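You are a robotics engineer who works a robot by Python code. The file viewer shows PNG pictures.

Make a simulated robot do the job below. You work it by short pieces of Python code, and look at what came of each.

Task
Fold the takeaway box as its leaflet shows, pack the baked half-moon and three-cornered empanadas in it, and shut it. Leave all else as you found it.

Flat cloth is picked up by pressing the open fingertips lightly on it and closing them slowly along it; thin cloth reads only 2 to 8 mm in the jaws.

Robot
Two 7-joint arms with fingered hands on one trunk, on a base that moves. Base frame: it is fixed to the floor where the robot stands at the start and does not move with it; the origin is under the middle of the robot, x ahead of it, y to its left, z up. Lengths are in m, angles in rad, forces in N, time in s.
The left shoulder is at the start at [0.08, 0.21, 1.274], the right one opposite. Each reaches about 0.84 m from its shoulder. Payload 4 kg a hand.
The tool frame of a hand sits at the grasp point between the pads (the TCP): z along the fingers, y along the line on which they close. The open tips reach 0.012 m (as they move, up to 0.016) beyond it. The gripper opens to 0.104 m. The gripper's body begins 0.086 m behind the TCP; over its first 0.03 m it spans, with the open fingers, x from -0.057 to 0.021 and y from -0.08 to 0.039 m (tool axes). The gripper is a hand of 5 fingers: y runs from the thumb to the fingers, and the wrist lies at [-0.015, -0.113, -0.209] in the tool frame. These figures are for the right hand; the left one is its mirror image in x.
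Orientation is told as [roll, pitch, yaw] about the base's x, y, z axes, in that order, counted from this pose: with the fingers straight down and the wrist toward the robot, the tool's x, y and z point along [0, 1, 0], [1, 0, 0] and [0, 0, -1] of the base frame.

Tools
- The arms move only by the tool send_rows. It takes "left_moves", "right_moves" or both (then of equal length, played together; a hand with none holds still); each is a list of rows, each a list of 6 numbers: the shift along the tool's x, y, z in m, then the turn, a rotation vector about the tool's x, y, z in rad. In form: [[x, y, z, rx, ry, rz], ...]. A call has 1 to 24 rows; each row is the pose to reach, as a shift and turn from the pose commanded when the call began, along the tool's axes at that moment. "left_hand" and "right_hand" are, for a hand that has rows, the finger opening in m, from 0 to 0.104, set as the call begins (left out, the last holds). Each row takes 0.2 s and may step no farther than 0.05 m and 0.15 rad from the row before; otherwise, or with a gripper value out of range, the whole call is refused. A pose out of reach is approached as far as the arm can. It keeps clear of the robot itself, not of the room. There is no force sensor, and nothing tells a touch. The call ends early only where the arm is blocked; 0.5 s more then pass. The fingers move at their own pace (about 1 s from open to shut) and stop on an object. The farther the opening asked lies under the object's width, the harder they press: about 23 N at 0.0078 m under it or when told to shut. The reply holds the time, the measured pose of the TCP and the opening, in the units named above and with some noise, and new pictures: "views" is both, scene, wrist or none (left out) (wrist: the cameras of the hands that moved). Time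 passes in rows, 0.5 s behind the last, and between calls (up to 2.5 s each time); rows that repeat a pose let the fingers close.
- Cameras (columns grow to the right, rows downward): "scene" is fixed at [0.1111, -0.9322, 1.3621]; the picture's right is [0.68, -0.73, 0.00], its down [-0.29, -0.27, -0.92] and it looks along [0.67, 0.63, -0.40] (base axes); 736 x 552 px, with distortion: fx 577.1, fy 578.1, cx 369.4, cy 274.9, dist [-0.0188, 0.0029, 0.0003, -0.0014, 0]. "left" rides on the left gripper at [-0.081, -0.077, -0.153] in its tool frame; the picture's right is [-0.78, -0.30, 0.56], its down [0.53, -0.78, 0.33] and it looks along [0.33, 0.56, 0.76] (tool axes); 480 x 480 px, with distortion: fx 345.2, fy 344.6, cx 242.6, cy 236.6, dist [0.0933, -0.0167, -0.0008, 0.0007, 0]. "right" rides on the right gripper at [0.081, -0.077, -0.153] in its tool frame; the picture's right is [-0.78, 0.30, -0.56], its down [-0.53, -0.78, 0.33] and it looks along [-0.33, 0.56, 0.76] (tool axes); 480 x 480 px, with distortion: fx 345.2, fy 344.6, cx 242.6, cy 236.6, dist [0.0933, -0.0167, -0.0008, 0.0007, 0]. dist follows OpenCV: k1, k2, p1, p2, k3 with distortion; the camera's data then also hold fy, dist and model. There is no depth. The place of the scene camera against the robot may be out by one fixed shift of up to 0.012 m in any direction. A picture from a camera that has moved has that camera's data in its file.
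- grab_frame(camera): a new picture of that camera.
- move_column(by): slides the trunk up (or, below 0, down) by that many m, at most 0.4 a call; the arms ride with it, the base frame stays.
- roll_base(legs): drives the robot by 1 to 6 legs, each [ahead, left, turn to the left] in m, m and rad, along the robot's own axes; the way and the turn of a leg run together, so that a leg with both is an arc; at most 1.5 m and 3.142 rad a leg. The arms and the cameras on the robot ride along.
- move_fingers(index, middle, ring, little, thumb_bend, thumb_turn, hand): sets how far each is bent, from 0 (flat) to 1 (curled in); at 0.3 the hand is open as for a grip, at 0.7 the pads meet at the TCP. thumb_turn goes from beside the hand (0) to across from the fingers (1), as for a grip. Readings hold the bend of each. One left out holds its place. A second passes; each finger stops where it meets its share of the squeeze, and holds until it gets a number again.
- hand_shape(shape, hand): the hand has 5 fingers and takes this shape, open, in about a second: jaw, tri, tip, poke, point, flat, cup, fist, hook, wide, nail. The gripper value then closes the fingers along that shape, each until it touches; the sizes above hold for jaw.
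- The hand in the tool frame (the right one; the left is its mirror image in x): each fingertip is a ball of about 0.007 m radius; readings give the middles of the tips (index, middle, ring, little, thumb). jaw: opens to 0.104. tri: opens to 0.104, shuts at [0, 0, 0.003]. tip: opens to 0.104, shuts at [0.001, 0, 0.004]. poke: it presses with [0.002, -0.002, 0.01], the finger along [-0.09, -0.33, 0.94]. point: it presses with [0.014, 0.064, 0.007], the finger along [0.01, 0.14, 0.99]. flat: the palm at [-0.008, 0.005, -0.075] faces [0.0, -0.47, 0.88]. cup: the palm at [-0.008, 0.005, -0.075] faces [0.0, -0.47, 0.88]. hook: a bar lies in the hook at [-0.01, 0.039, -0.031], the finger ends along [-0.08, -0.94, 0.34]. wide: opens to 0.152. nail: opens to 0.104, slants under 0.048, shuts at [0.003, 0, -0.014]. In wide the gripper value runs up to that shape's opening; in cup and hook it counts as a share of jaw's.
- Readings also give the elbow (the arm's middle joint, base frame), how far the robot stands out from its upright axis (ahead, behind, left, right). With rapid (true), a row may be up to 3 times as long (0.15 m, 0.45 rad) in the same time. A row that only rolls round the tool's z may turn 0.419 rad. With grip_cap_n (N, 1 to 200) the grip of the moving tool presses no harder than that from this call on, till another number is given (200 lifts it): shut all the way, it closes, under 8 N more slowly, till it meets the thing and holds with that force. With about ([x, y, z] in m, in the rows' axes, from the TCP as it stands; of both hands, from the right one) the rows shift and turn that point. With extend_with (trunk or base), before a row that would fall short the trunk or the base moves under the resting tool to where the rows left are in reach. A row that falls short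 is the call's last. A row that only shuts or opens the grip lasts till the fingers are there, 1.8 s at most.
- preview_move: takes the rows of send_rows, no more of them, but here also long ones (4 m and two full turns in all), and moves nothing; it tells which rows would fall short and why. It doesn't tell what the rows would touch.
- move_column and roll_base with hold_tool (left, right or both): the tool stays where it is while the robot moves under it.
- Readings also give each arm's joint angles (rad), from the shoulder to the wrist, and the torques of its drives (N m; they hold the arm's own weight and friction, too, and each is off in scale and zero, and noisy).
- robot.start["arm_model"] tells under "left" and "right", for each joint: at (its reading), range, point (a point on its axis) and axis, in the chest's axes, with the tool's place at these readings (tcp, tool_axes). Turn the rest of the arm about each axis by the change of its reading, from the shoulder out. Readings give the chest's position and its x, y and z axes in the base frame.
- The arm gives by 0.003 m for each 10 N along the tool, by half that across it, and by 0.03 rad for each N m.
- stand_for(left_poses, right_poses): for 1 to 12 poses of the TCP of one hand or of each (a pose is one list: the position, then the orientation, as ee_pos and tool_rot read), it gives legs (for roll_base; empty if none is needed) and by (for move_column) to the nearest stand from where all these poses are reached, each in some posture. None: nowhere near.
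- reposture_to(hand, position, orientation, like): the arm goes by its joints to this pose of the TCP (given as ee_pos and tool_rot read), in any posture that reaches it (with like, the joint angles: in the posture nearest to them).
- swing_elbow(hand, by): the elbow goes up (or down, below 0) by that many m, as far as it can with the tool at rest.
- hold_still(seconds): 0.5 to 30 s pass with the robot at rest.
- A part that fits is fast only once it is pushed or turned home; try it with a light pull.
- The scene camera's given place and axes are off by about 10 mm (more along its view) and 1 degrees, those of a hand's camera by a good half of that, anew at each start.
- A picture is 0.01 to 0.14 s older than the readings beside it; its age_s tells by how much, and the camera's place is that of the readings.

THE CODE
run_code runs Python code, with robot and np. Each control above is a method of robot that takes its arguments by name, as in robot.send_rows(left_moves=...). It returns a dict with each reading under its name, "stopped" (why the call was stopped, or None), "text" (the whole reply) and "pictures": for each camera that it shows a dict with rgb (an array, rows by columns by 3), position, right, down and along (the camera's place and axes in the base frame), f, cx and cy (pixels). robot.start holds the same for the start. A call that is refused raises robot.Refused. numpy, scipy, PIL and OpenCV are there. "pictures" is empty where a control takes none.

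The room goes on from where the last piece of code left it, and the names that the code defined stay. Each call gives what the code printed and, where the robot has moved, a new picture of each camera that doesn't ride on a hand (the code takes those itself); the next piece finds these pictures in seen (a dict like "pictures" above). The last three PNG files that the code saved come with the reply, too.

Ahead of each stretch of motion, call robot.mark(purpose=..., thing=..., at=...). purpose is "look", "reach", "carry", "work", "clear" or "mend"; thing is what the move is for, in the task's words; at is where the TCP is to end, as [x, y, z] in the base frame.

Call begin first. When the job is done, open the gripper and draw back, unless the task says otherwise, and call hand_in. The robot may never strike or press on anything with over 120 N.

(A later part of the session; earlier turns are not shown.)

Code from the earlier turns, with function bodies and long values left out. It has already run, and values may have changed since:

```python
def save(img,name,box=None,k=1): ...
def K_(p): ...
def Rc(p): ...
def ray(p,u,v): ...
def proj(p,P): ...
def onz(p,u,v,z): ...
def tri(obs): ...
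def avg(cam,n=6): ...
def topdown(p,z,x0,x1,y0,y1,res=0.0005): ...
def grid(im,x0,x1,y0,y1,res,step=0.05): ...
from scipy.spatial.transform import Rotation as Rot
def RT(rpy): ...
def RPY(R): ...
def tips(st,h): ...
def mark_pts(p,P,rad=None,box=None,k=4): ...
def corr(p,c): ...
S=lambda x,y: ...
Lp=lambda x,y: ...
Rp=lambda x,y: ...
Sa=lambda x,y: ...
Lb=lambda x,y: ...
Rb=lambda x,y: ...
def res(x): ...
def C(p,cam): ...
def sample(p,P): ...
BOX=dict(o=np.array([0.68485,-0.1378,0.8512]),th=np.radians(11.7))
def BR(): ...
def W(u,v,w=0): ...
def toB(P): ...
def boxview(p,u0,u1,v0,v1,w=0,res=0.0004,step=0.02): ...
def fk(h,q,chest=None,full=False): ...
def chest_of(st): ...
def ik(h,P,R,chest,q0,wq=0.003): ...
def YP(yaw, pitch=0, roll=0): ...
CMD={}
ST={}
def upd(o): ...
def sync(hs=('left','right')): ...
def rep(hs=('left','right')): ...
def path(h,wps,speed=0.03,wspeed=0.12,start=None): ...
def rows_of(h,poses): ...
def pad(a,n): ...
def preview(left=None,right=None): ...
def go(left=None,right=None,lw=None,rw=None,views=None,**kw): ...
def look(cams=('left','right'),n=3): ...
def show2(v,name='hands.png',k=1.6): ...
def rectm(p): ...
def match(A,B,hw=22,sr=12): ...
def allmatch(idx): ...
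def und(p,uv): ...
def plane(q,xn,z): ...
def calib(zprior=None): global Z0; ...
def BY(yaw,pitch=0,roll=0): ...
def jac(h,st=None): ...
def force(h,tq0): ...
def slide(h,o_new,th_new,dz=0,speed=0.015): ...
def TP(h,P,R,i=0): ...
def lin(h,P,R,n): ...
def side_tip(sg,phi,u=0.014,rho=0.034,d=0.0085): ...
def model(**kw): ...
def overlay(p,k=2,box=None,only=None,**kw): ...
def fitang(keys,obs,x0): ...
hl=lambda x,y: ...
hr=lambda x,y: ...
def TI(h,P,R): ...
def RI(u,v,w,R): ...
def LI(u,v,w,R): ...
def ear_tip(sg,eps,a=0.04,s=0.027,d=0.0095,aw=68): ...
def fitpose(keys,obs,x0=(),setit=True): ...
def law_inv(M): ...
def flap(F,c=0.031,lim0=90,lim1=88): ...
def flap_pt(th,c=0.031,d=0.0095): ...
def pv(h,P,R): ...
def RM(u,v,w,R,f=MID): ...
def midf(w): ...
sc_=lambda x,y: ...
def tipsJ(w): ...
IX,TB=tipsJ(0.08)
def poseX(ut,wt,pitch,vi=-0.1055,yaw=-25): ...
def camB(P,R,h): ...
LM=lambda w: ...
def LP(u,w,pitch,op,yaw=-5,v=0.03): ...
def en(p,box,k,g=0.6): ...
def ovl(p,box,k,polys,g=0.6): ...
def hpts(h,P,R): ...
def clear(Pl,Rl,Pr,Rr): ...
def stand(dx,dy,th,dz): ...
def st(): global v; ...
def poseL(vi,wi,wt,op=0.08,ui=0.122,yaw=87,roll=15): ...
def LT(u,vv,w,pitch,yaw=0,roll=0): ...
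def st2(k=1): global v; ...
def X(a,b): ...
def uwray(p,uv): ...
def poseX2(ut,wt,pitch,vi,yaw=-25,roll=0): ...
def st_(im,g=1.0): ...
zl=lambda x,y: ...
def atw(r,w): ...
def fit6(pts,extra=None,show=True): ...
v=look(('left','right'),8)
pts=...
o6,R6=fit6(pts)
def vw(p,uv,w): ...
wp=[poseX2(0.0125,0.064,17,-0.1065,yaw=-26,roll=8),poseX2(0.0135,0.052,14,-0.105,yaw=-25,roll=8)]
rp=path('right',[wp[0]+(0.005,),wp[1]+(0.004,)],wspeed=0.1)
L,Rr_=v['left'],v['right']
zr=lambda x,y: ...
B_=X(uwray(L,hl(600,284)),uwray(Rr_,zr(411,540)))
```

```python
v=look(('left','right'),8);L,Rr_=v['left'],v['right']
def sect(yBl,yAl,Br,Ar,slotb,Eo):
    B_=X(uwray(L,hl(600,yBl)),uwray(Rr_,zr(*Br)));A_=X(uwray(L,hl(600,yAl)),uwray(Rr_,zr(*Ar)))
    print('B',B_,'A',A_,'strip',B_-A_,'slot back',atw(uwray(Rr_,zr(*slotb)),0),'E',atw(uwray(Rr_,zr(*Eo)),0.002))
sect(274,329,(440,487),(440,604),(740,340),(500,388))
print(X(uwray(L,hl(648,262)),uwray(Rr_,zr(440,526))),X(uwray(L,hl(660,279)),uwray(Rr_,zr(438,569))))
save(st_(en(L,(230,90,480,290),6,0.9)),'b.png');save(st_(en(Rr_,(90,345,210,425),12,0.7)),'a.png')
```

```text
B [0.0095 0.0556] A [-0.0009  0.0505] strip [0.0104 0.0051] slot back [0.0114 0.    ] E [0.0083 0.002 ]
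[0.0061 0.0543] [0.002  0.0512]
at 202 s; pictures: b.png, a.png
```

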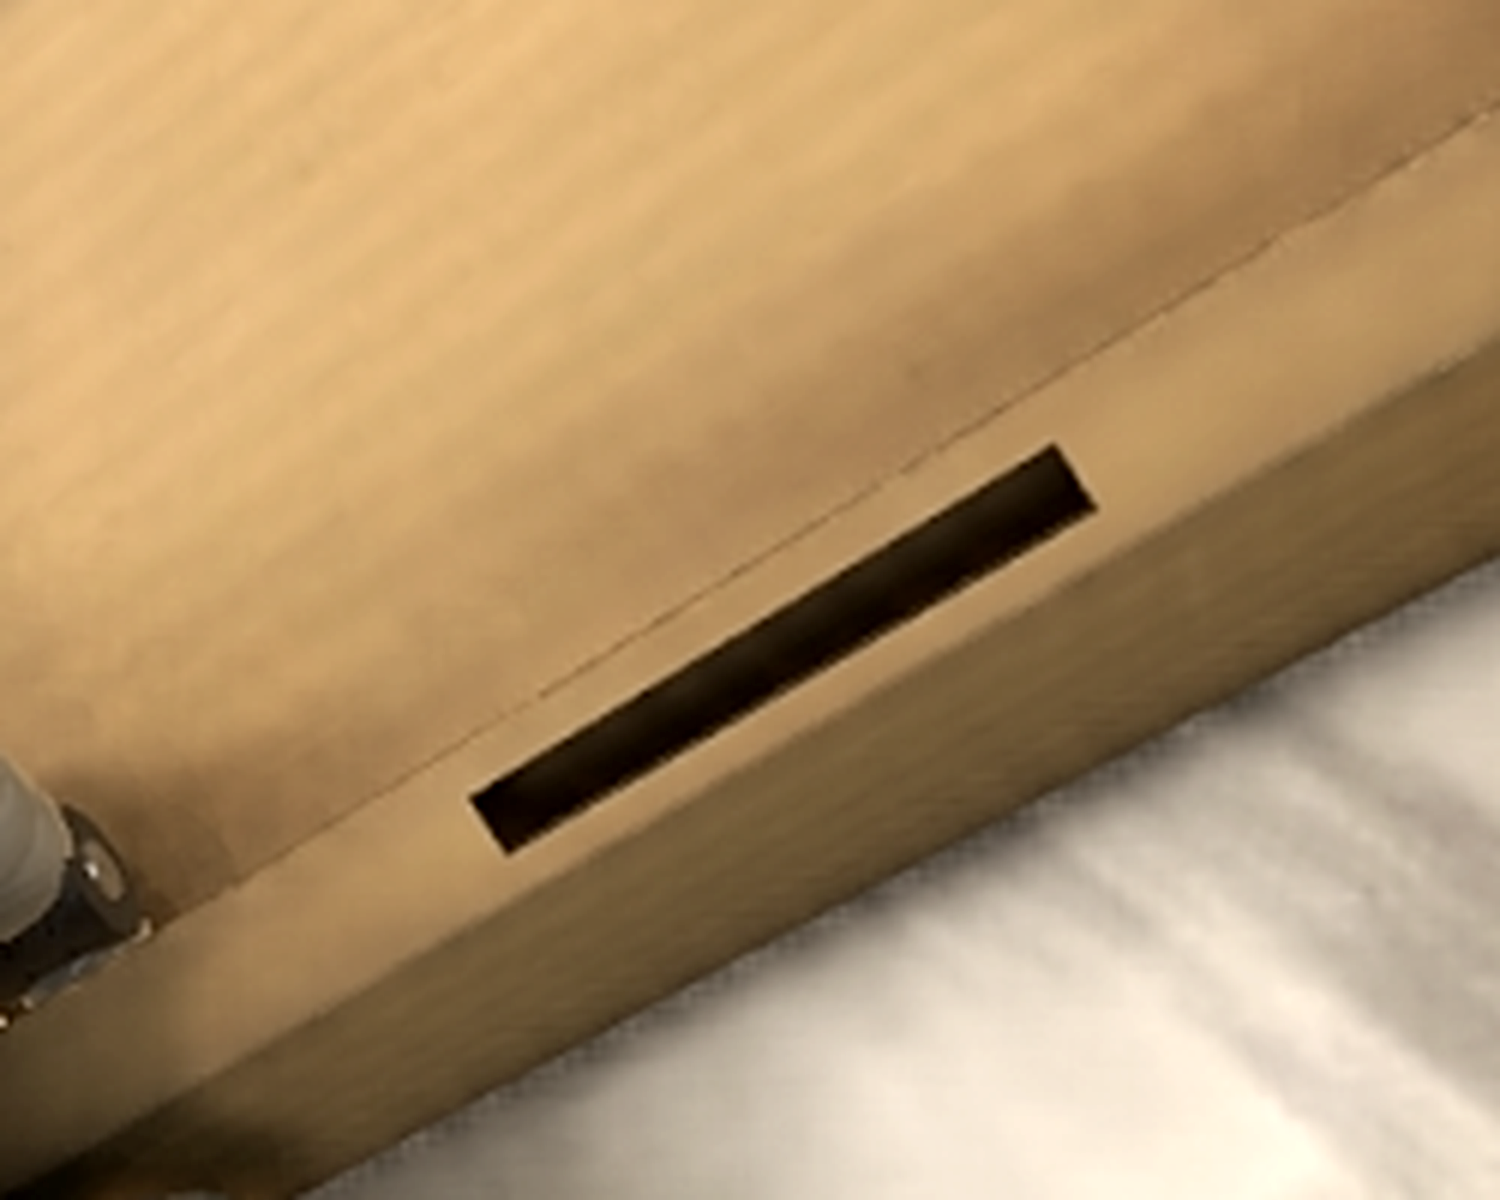

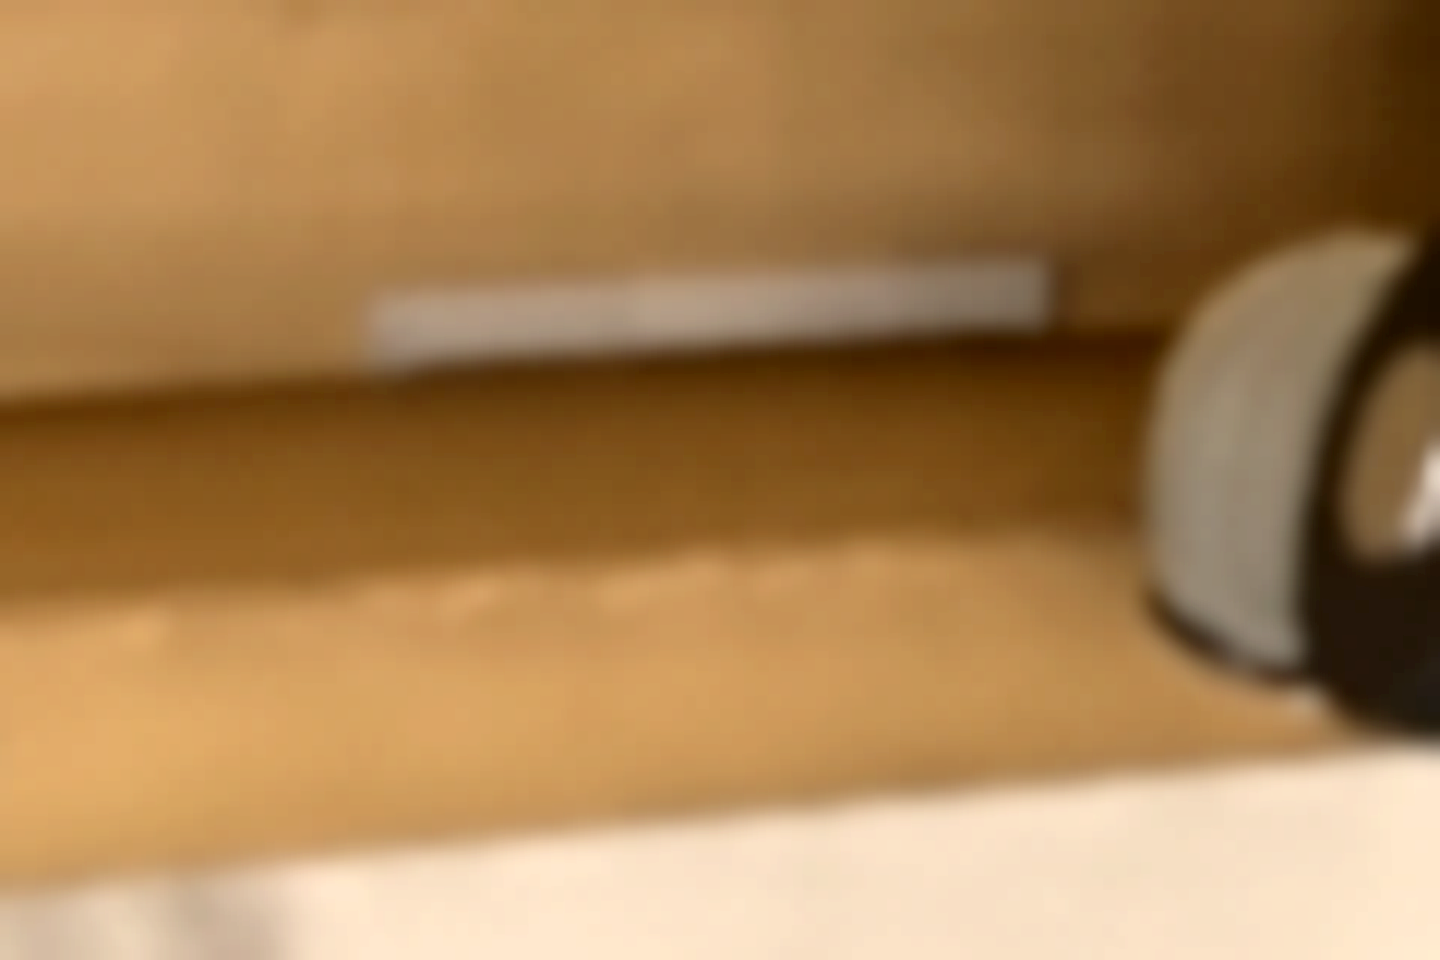

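```python
upd(robot.move_fingers(hand='left',index=0.583,middle=0.59));print(ST['left_width'],ST['left_fingertips'])
p1=look(('right',),4)['right']
wp=poseX2(0.016,0.041,12,-0.105,yaw=-25,roll=8)
robot.mark(purpose='work',thing='box inner wall tabs',at=[float(x) for x in wp[0]])
o=go(right=path('right',[wp+(0.004,)]));rep();st2(0);print(ST['left_fingertips'],ST['right_fingertips'][4])
save(np.vstack([st_(en(p1,(0,330,280,450),5,0.7)),st_(en(v['right'],(0,330,280,450),5,0.7))]),'a.png')
```

```text
0.0138 [[-0.0065, 0.022, 0.0052], [0.0119, 0.021, 0.0025], [0.0292, 0.0604, 0.0007], [0.0429, 0.0557, -0.0187], [-0.0033, -0.0073, 0.0035]]
left pos [ 0.6593 -0.1045  0.8761] box [0.0001 0.0746 0.0242] err mm [-2.1 -0.9  1.8] rot err [-0.004 -0.     0.003] w 0.0154 
   bend [0.58, 0.6, 0.3, 0.31, 0.76, 1.0] q [-0.051, 1.122, -1.658, 1.342, 0.688, -1.379, 1.583] tq [-0.46, 13.2, 5.37, 1.94, -0.92, 0.47, 0.0]
right pos [ 0.7624 -0.2445  0.8987] box [ 0.057  -0.0897  0.0468] err mm [-1.4  1.7 13.1] rot err [0.012 0.028 0.001] w 0.0788 
   bend [0.4, 0.39, 0.39, 0.4, 0.39, 0.99] q [1.077, 0.801, -1.408, 1.628, 0.579, -1.361, 0.906] tq [-1.73, 3.9, -1.88, -2.16, -0.26, -0.32, -0.52]
L [[0.022, 0.0692, 0.0151], [0.0199, 0.0869, 0.0177], [0.0581, 0.105, 0.0107], [0.0573, 0.119, 0.0317], [-0.0075, 0.072, 0.0216]]
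R [[0.0992, -0.102, 0.0329], [0.0927, -0.1177, 0.0304], [0.0883, -0.1333, 0.0315], [0.0811, -0.1498, 0.0432], [0.0111, -0.0689, 0.0566]]
[[-0.0059, 0.0231, 0.0048], [0.0119, 0.021, 0.0025], [0.029, 0.0602, 0.0019], [0.0429, 0.0557, -0.0187], [-0.0023, -0.007, 0.004]] [-0.0007, -0.0513, 0.0023]
at 205 s; pictures: scene, hands.png, a.png
```

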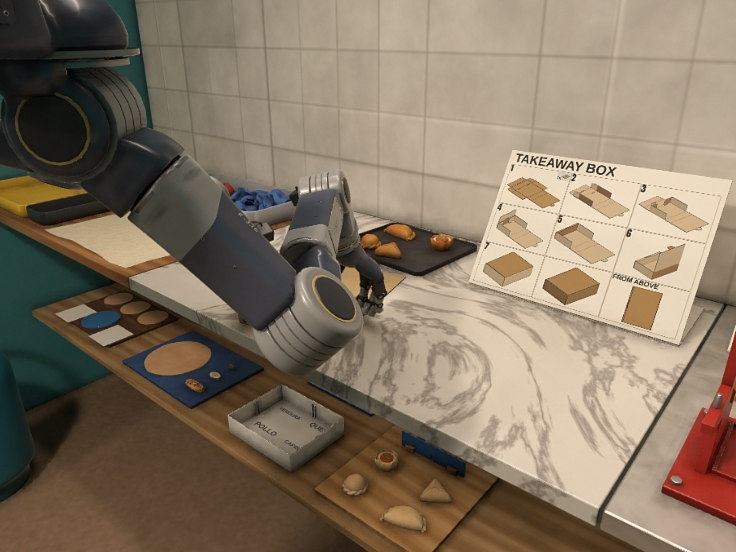

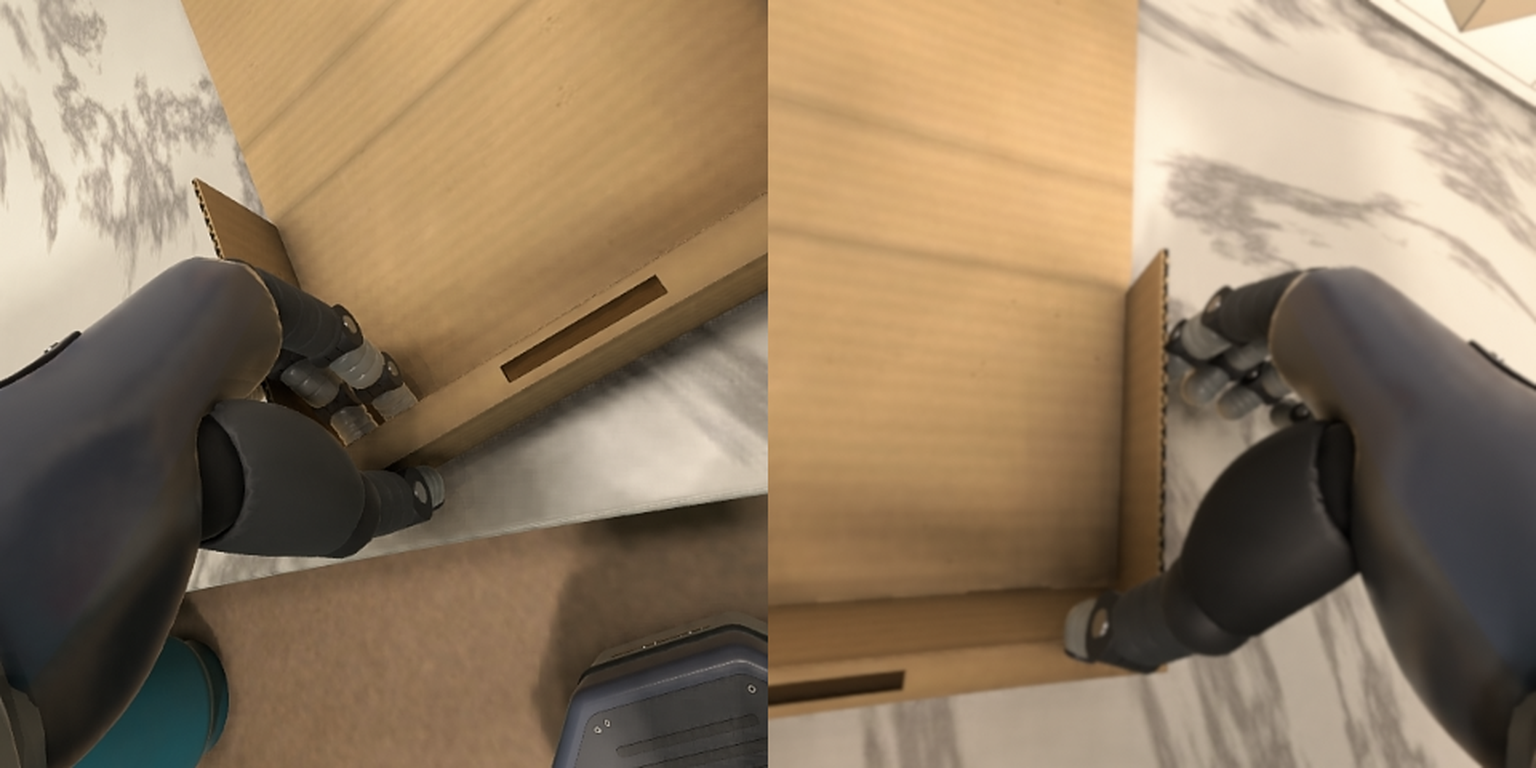

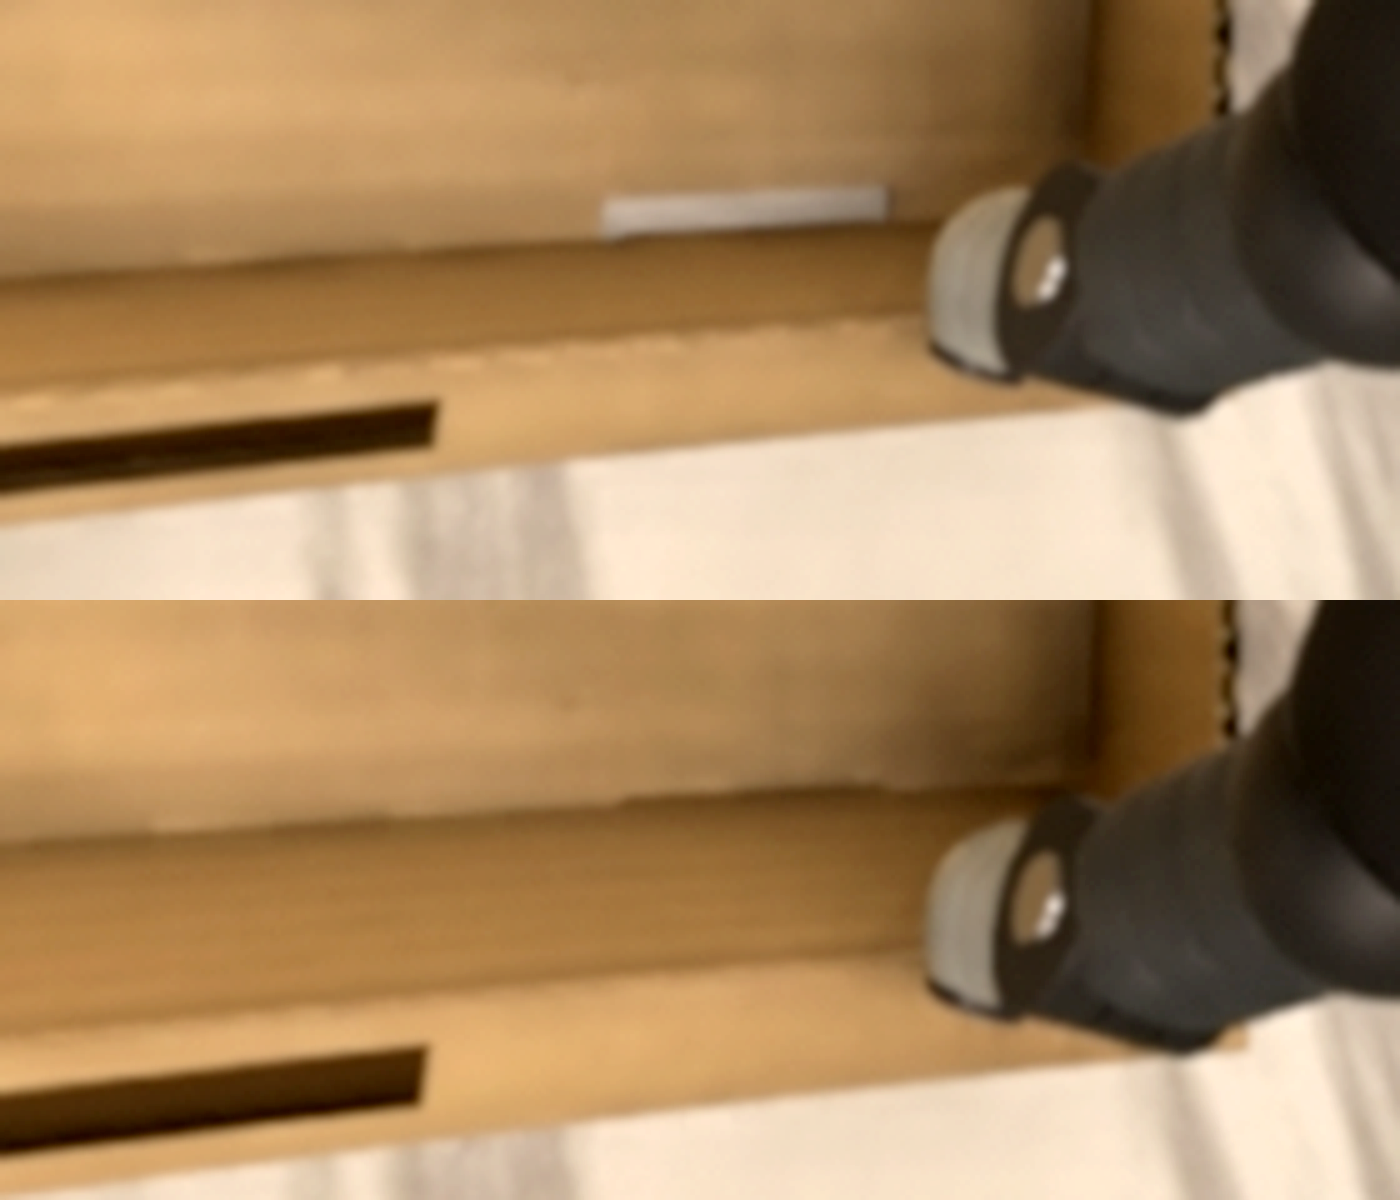

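```python
v=look(('left','right'),10);L,Rr_=v['left'],v['right'];zr=lambda x,y:(0+x/5-.5,330+(y-600)/5-.5)
sect(290,346,(430,995),(430,1140),(740,792),(500,812))
print(X(uwray(L,hl(656,274)),uwray(Rr_,zr(430,1045))),X(uwray(L,hl(667,291)),uwray(Rr_,zr(422,1104))))
save(st_(en(L,(230,90,480,290),6,0.9)),'b.png');save(st_(en(Rr_,(90,345,210,425),12,0.7)),'a.png')
print(force('right',np.array([-1.08,10.41,4.41,4.25,-0.02,0.9,-0.1])))
```

```text
B [0.0068 0.0516] A [-0.0048  0.0487] strip [0.0116 0.0029] slot back [0.0144 0.    ] E [0.0142 0.002 ]
[0.0029 0.0512] [-0.0017  0.05  ]
[-4.1686 -1.2773 27.8662]
at 205 s; pictures: b.png, a.png
```

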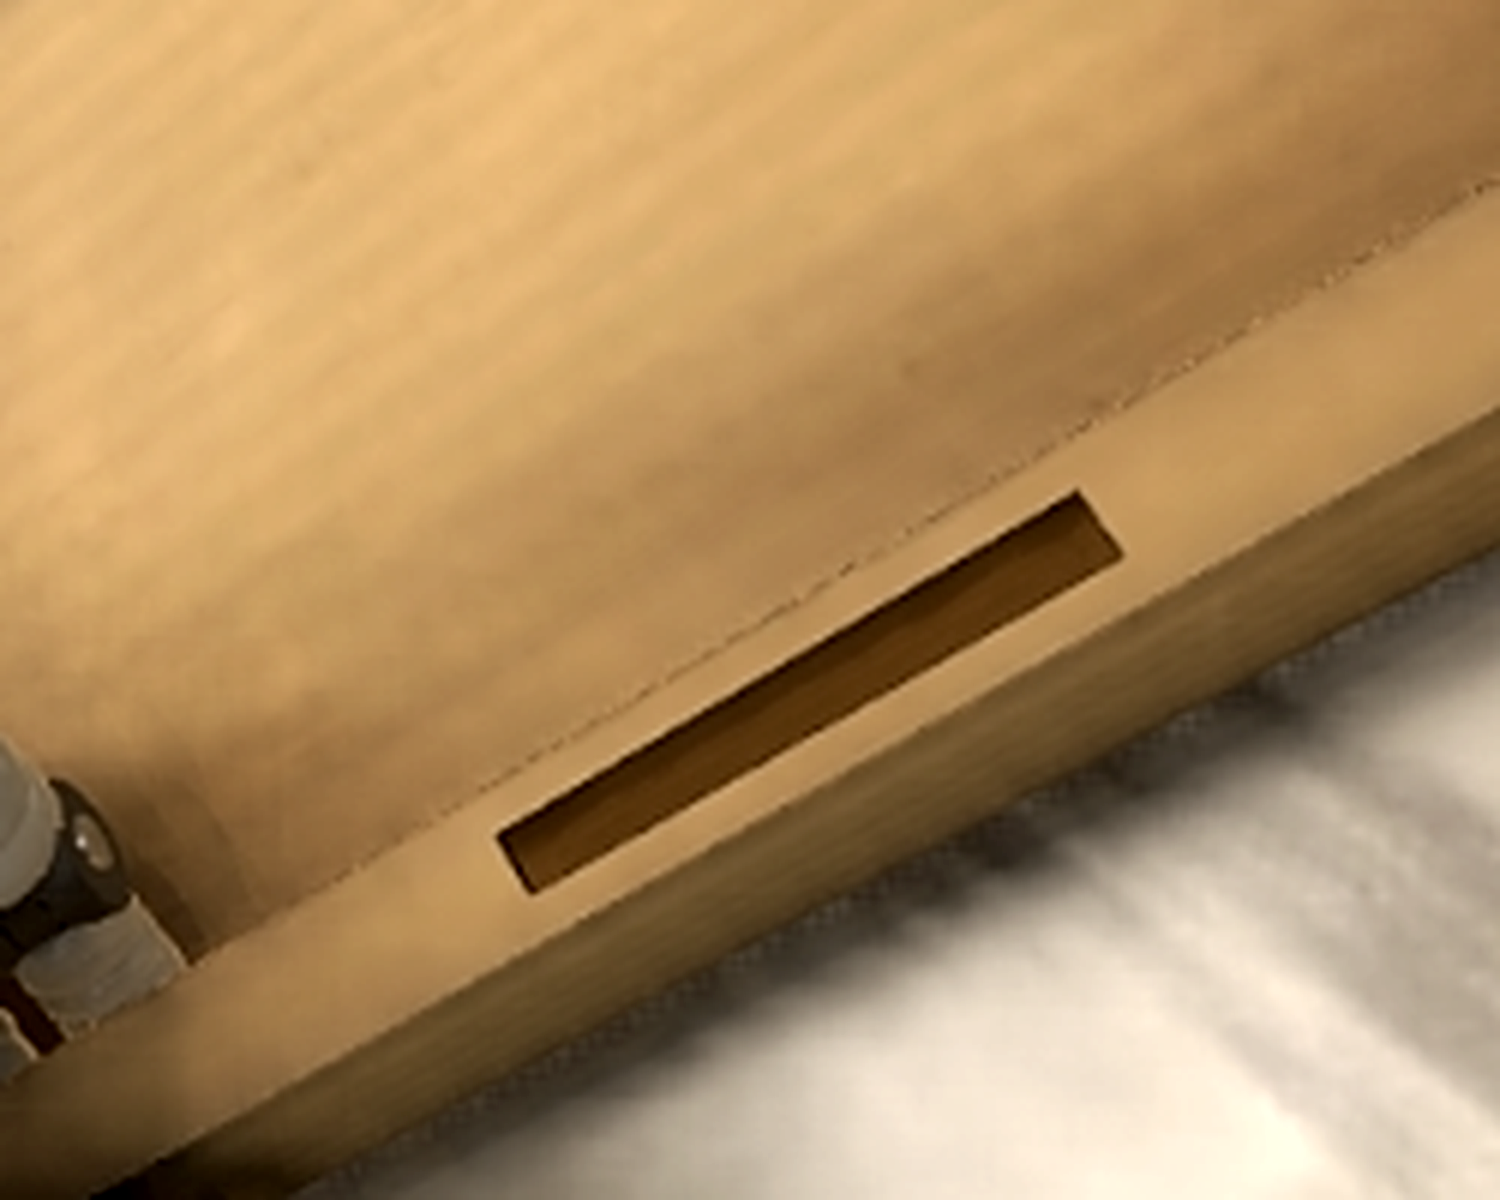

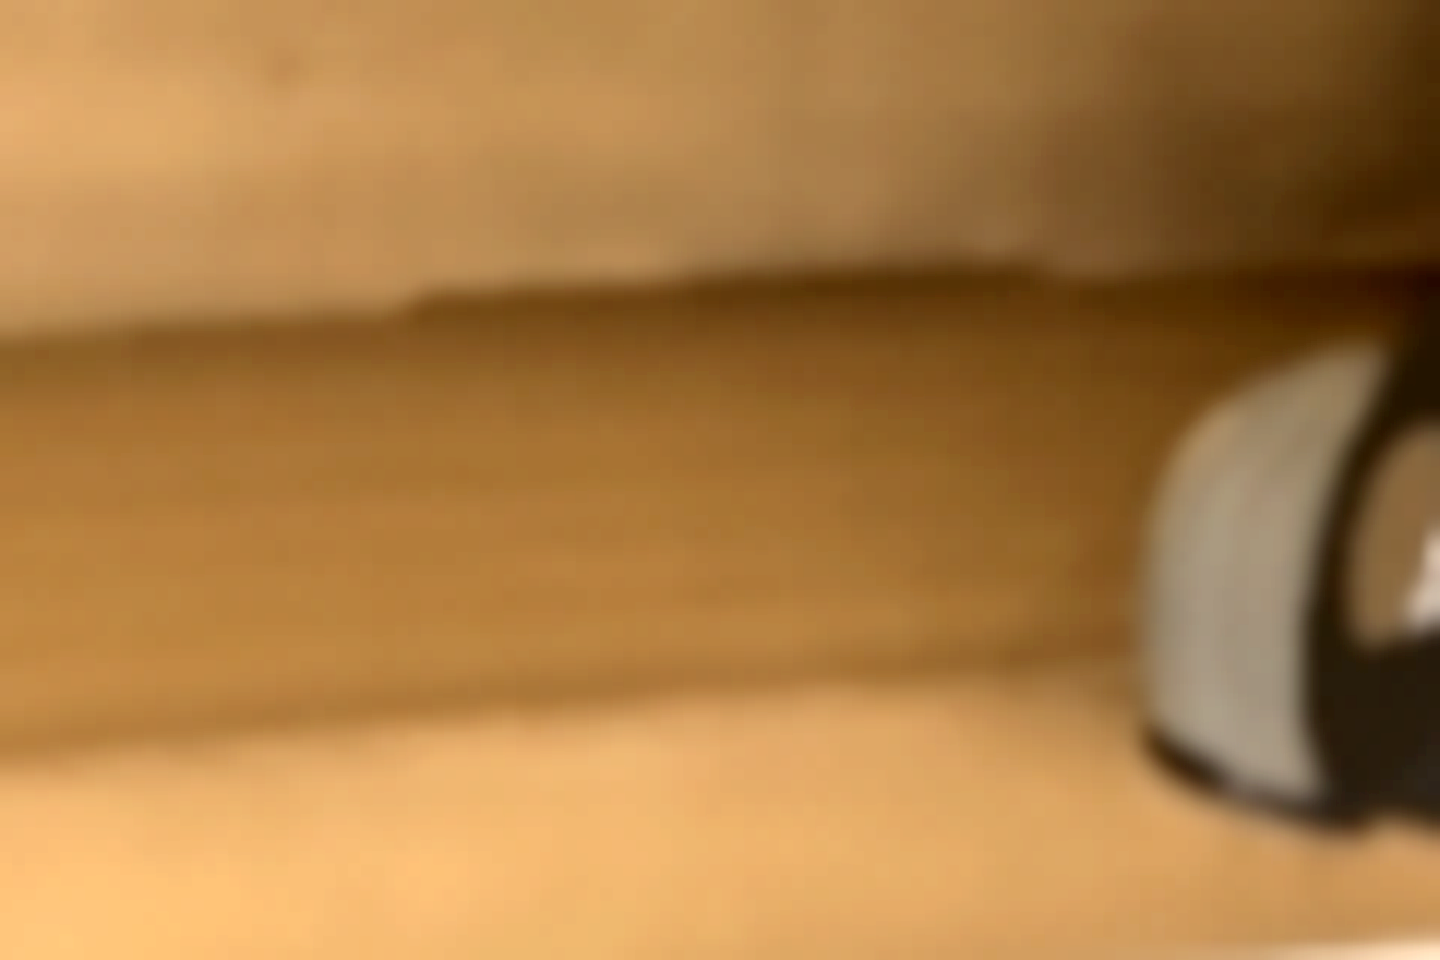

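```python
robot.mark(purpose='work',thing='box inner wall tabs',at=[float(x) for x in CMD['left'][0]])
upd(robot.move_fingers(hand='left',index=0.66,middle=0.665));rep();st2(0);print(ST['left_fingertips'],ST['right_fingertips'][4])
save(st_(en(v['right'],(0,330,280,450),5,0.7)),'a.png')
```

```text
left pos [ 0.6617 -0.104   0.8758] box [0.0026 0.0743 0.0239] err mm [ 0.3 -0.4  1.5] rot err [-0.    -0.005  0.004] w 0.013 
   bend [0.6, 0.62, 0.32, 0.31, 0.75, 1.0] q [-0.051, 1.126, -1.658, 1.344, 0.682, -1.382, 1.588] tq [-1.75, 10.89, 4.4, 3.14, 0.17, 0.36, -0.09]
right pos [ 0.7635 -0.2433  0.899 ] box [ 0.0584 -0.0889  0.0471] err mm [-0.3  2.9 13.4] rot err [0.01  0.029 0.007] w 0.0803 
   bend [0.39, 0.39, 0.39, 0.4, 0.39, 0.99] q [1.073, 0.805, -1.408, 1.628, 0.581, -1.363, 0.901] tq [-0.94, 4.32, -1.79, -2.32, -0.75, -0.18, -0.46]
L [[0.0182, 0.068, 0.0147], [0.0178, 0.0859, 0.0155], [0.0563, 0.1038, 0.0109], [0.0596, 0.1188, 0.0318], [-0.0091, 0.0715, 0.0213]]
R [[0.1028, -0.1018, 0.0324], [0.0943, -0.1167, 0.0307], [0.0899, -0.1324, 0.0318], [0.0828, -0.1489, 0.0435], [0.0124, -0.0683, 0.057]]
[[-0.0067, 0.0169, 0.0062], [0.0112, 0.0168, 0.0053], [0.028, 0.056, 0.0026], [0.0429, 0.0557, -0.0187], [-0.0025, -0.011, 0.0047]] [-0.0007, -0.0513, 0.0023]
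at 206 s; pictures: scene, hands.png, a.png
```

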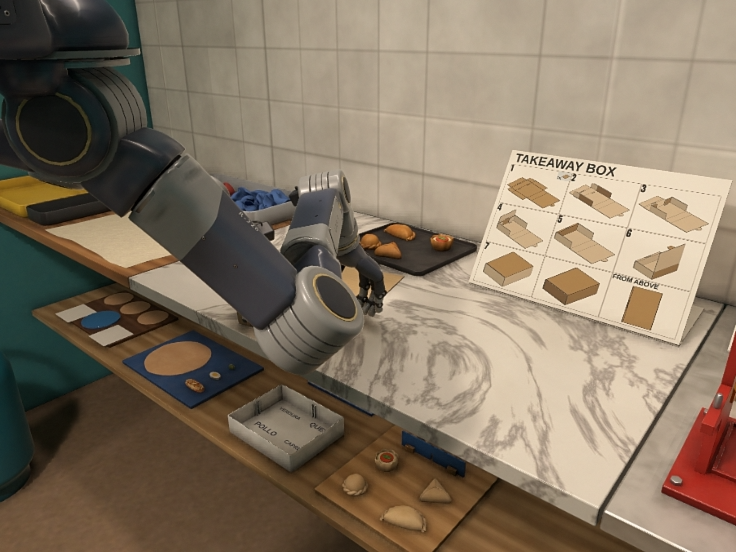

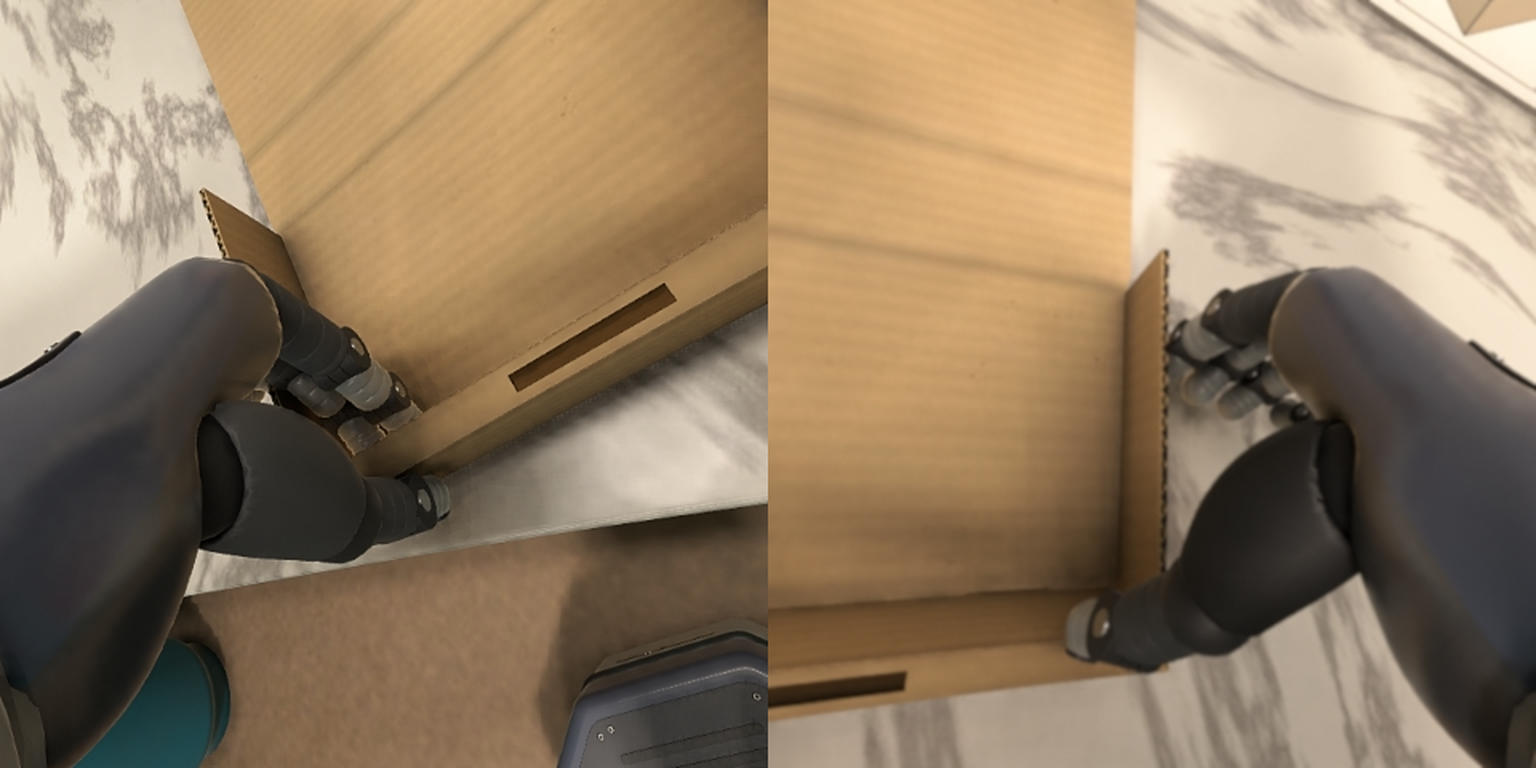

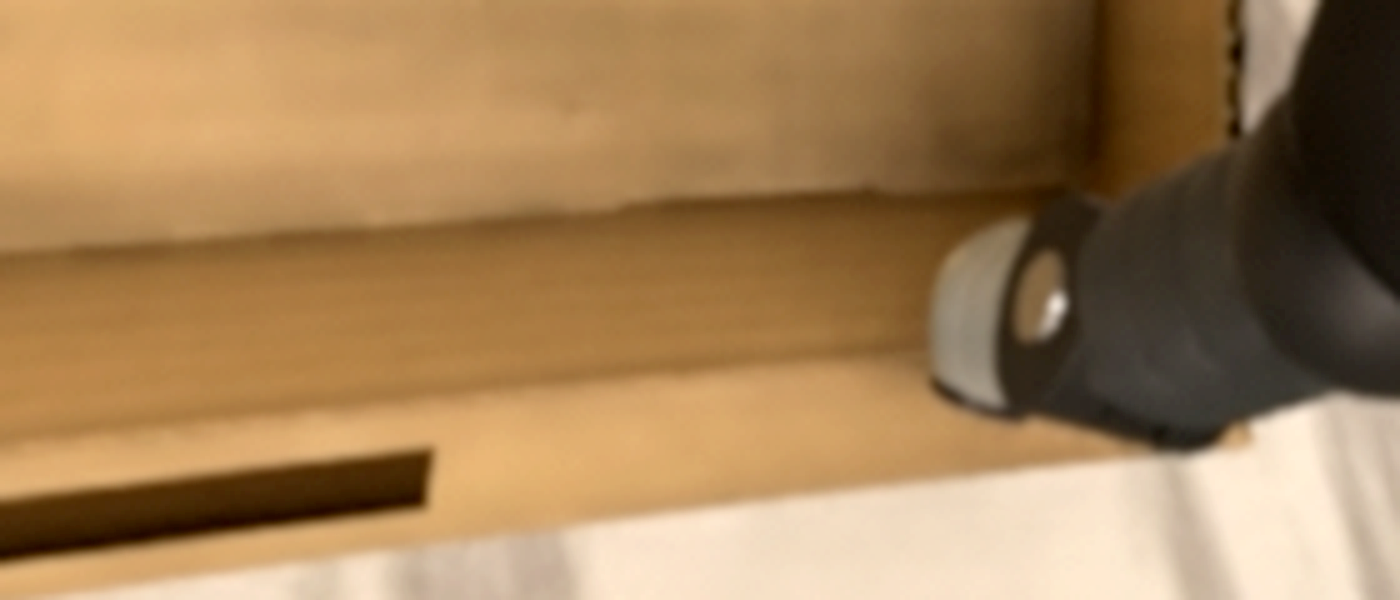

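```python
upd(robot.move_fingers(hand='left',index=0.72,middle=0.72));print(ST['left_width'],ST['left_bend'],ST['left_fingertips'])
p1=look(('right',),4)['right']
wp=poseX2(0.017,0.046,13,-0.105,yaw=-25,roll=8)
robot.mark(purpose='work',thing='box inner wall tabs',at=[float(x) for x in wp[0]])
o=go(right=path('right',[wp+(0.0025,)]));rep();st2(0);print(ST['left_fingertips'],ST['right_fingertips'][4])
save(np.vstack([st_(en(p1,(0,330,280,450),5,0.7)),st_(en(v['right'],(0,330,280,450),5,0.7))]),'a.png')
```

```text
0.0108 [0.63, 0.64, 0.28, 0.31, 0.75, 1.0] [[-0.0054, 0.0144, 0.0052], [0.0115, 0.0136, 0.005], [0.0281, 0.0624, 0.0002], [0.0429, 0.0557, -0.0187], [-0.0028, -0.0115, 0.0051]]
left pos [ 0.6611 -0.1029  0.8761] box [0.0023 0.0755 0.0242] err mm [-0.3  0.7  1.8] rot err [ 0.002 -0.003  0.005] w 0.0097 
   bend [0.63, 0.64, 0.29, 0.31, 0.75, 1.0] q [-0.052, 1.126, -1.658, 1.344, 0.684, -1.386, 1.588] tq [-2.13, 11.08, 4.8, 3.29, 0.13, 0.64, -0.12]
right pos [ 0.7632 -0.2434  0.9006] box [ 0.0581 -0.0889  0.0487] err mm [-1.5  2.7 10.8] rot err [0.007 0.017 0.008] w 0.084 
   bend [0.39, 0.39, 0.39, 0.4, 0.37, 0.98] q [1.068, 0.81, -1.401, 1.627, 0.59, -1.372, 0.897] tq [-0.53, 4.87, -0.27, -0.54, -1.11, 0.66, -0.22]
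L [[0.0156, 0.0705, 0.0164], [0.0144, 0.0874, 0.0168], [0.0618, 0.1055, 0.0133], [0.0593, 0.12, 0.0322], [-0.0093, 0.0722, 0.0209]]
R [[0.1019, -0.1011, 0.0335], [0.0939, -0.1167, 0.0321], [0.0896, -0.1323, 0.0332], [0.0826, -0.1488, 0.045], [0.0142, -0.069, 0.0578]]
[[-0.0054, 0.0144, 0.0052], [0.0115, 0.0136, 0.005], [0.0283, 0.0613, -0.0005], [0.0429, 0.0557, -0.0187], [-0.003, -0.0109, 0.0054]] [-0.0005, -0.049, 0.0028]
at 209 s; pictures: scene, hands.png, a.png
```

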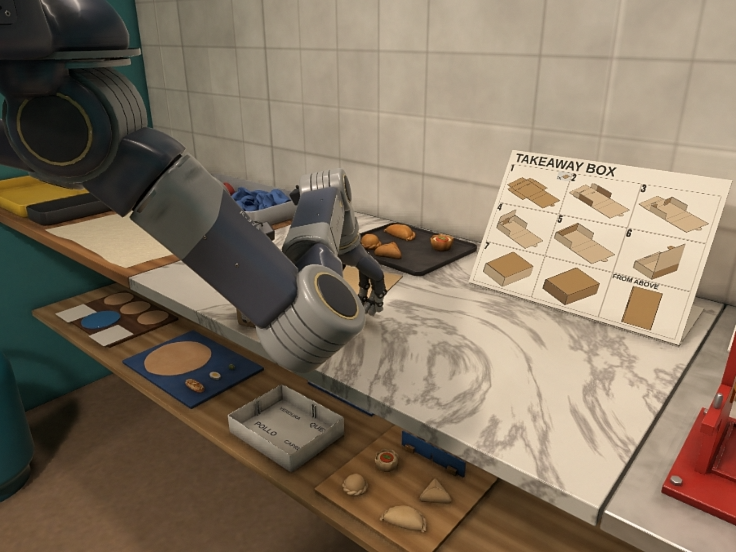

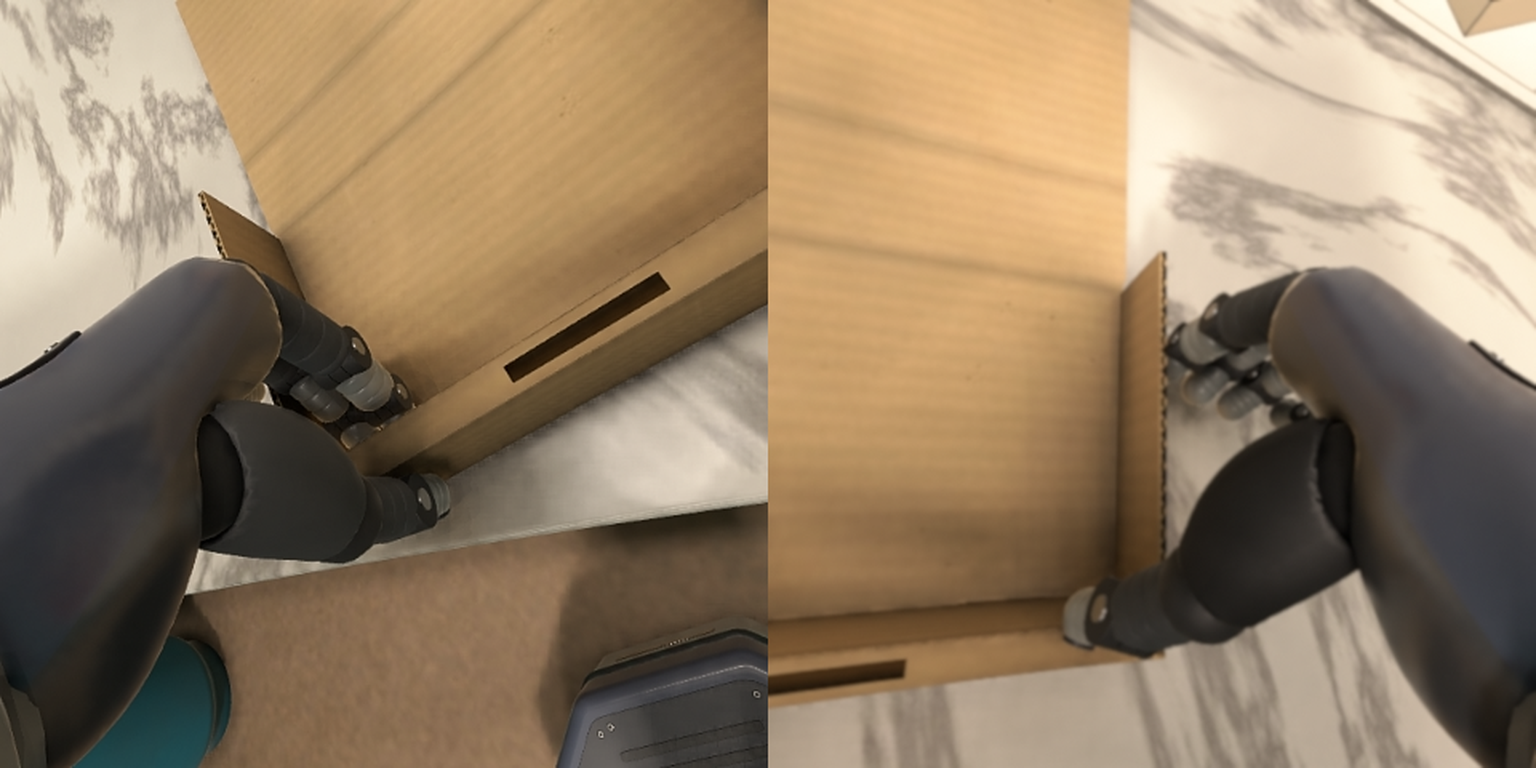

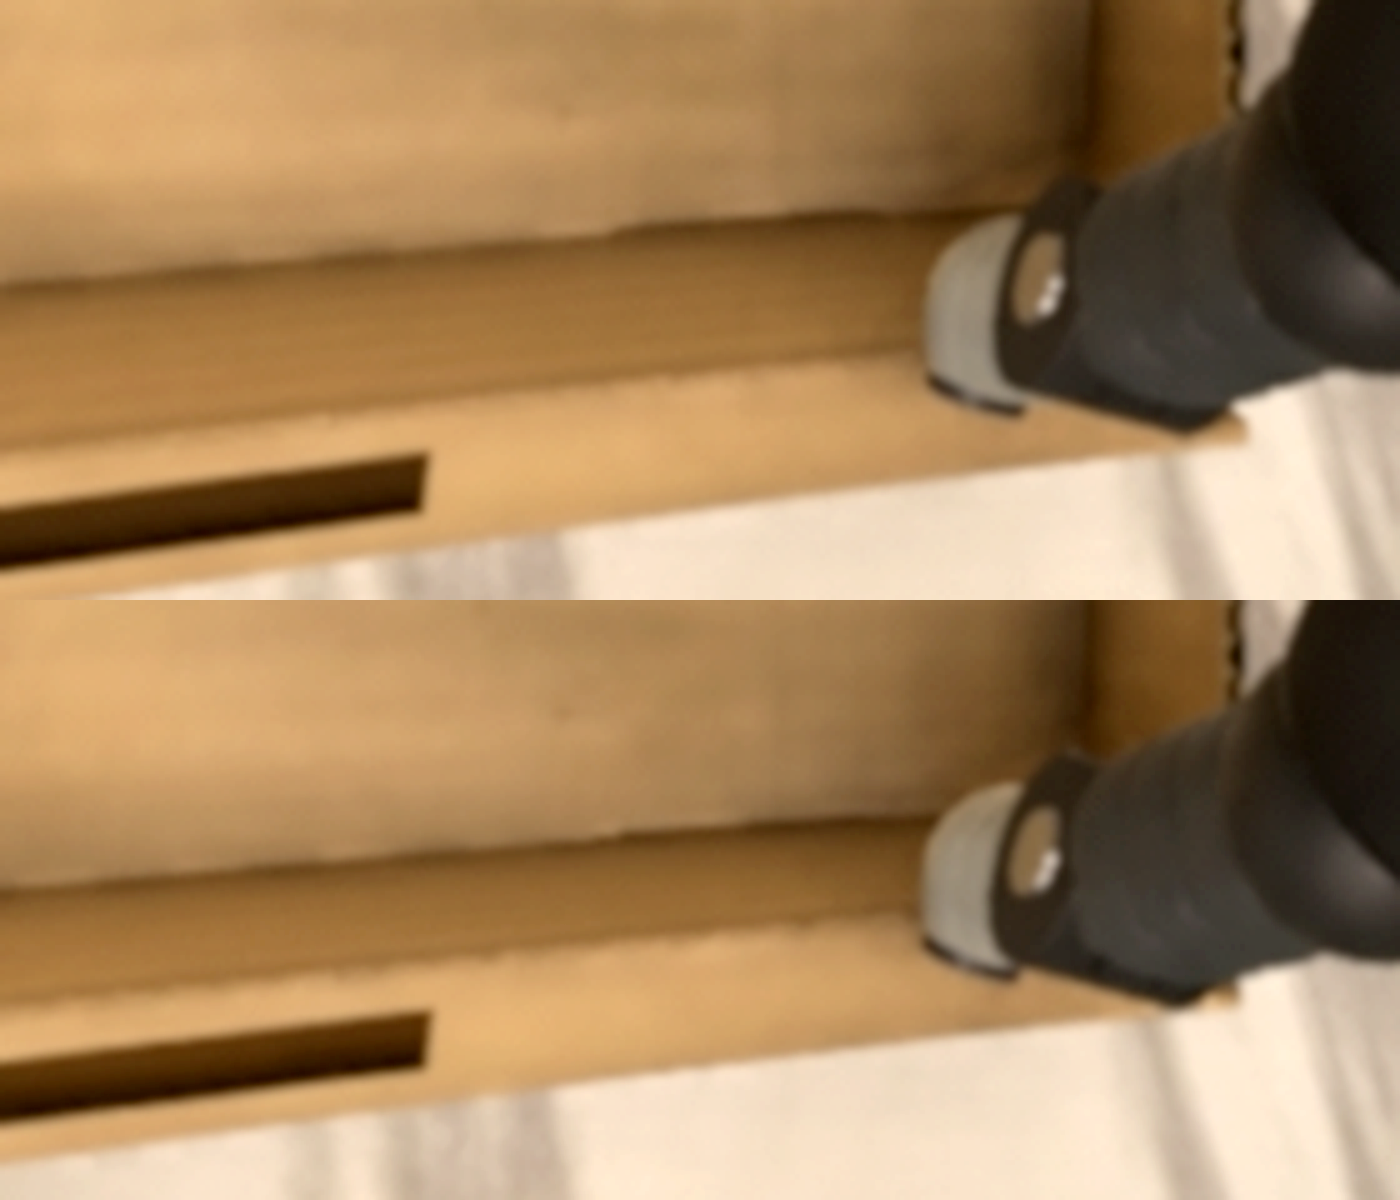

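```python
v=look(('left','right'),12);L,Rr_=v['left'],v['right']
pts=[(L,[0.142,0.0975,0.0495],hl(201,193)),(L,[0.1435,0.096,0],hl(280,240)),(Rr_,[0.1435,-0.096,0],hr(1123,292)),(Rr_,[0.142,-0.0965,0.0495],hr(1164,252))]
fitpose(['aL','aR'],[(L,'wallL',2,hl(201,193)),(L,'base',3,hl(280,240)),(Rr_,'base',2,hr(1123,292)),(Rr_,'wallR',2,hr(1164,252))],[90,90])
sect(292,346,(430,962),(430,1104),(740,825),(500,842))
print(X(uwray(L,hl(659,271)),uwray(Rr_,zr(432,1013))),X(uwray(L,hl(670,288)),uwray(Rr_,zr(424,1068))))
save(st_(en(L,(230,90,480,290),6,0.9)),'b.png');save(st_(en(Rr_,(90,345,210,425),12,0.7)),'a.png')
print(force('right',np.array([-1.08,10.41,4.41,4.25,-0.02,0.9,-0.1])))
```

```text
o [ 0.6782 -0.1757  0.8519] th 17.82 {'aL': np.float64(91.6), 'aR': np.float64(90.3)} [-0.  -0.  -0.7  0.3  0.6  0.4  0.1 -0.3]
B [0.0115 0.0512] A [-0.      0.0491] strip [0.0115 0.002 ] slot back [0.0127 0.    ] E [0.0132 0.002 ]
[0.0077 0.0522] [0.0032 0.0506]
[-8.0705 -1.1042 24.1647]
at 209 s; pictures: b.png, a.png
```

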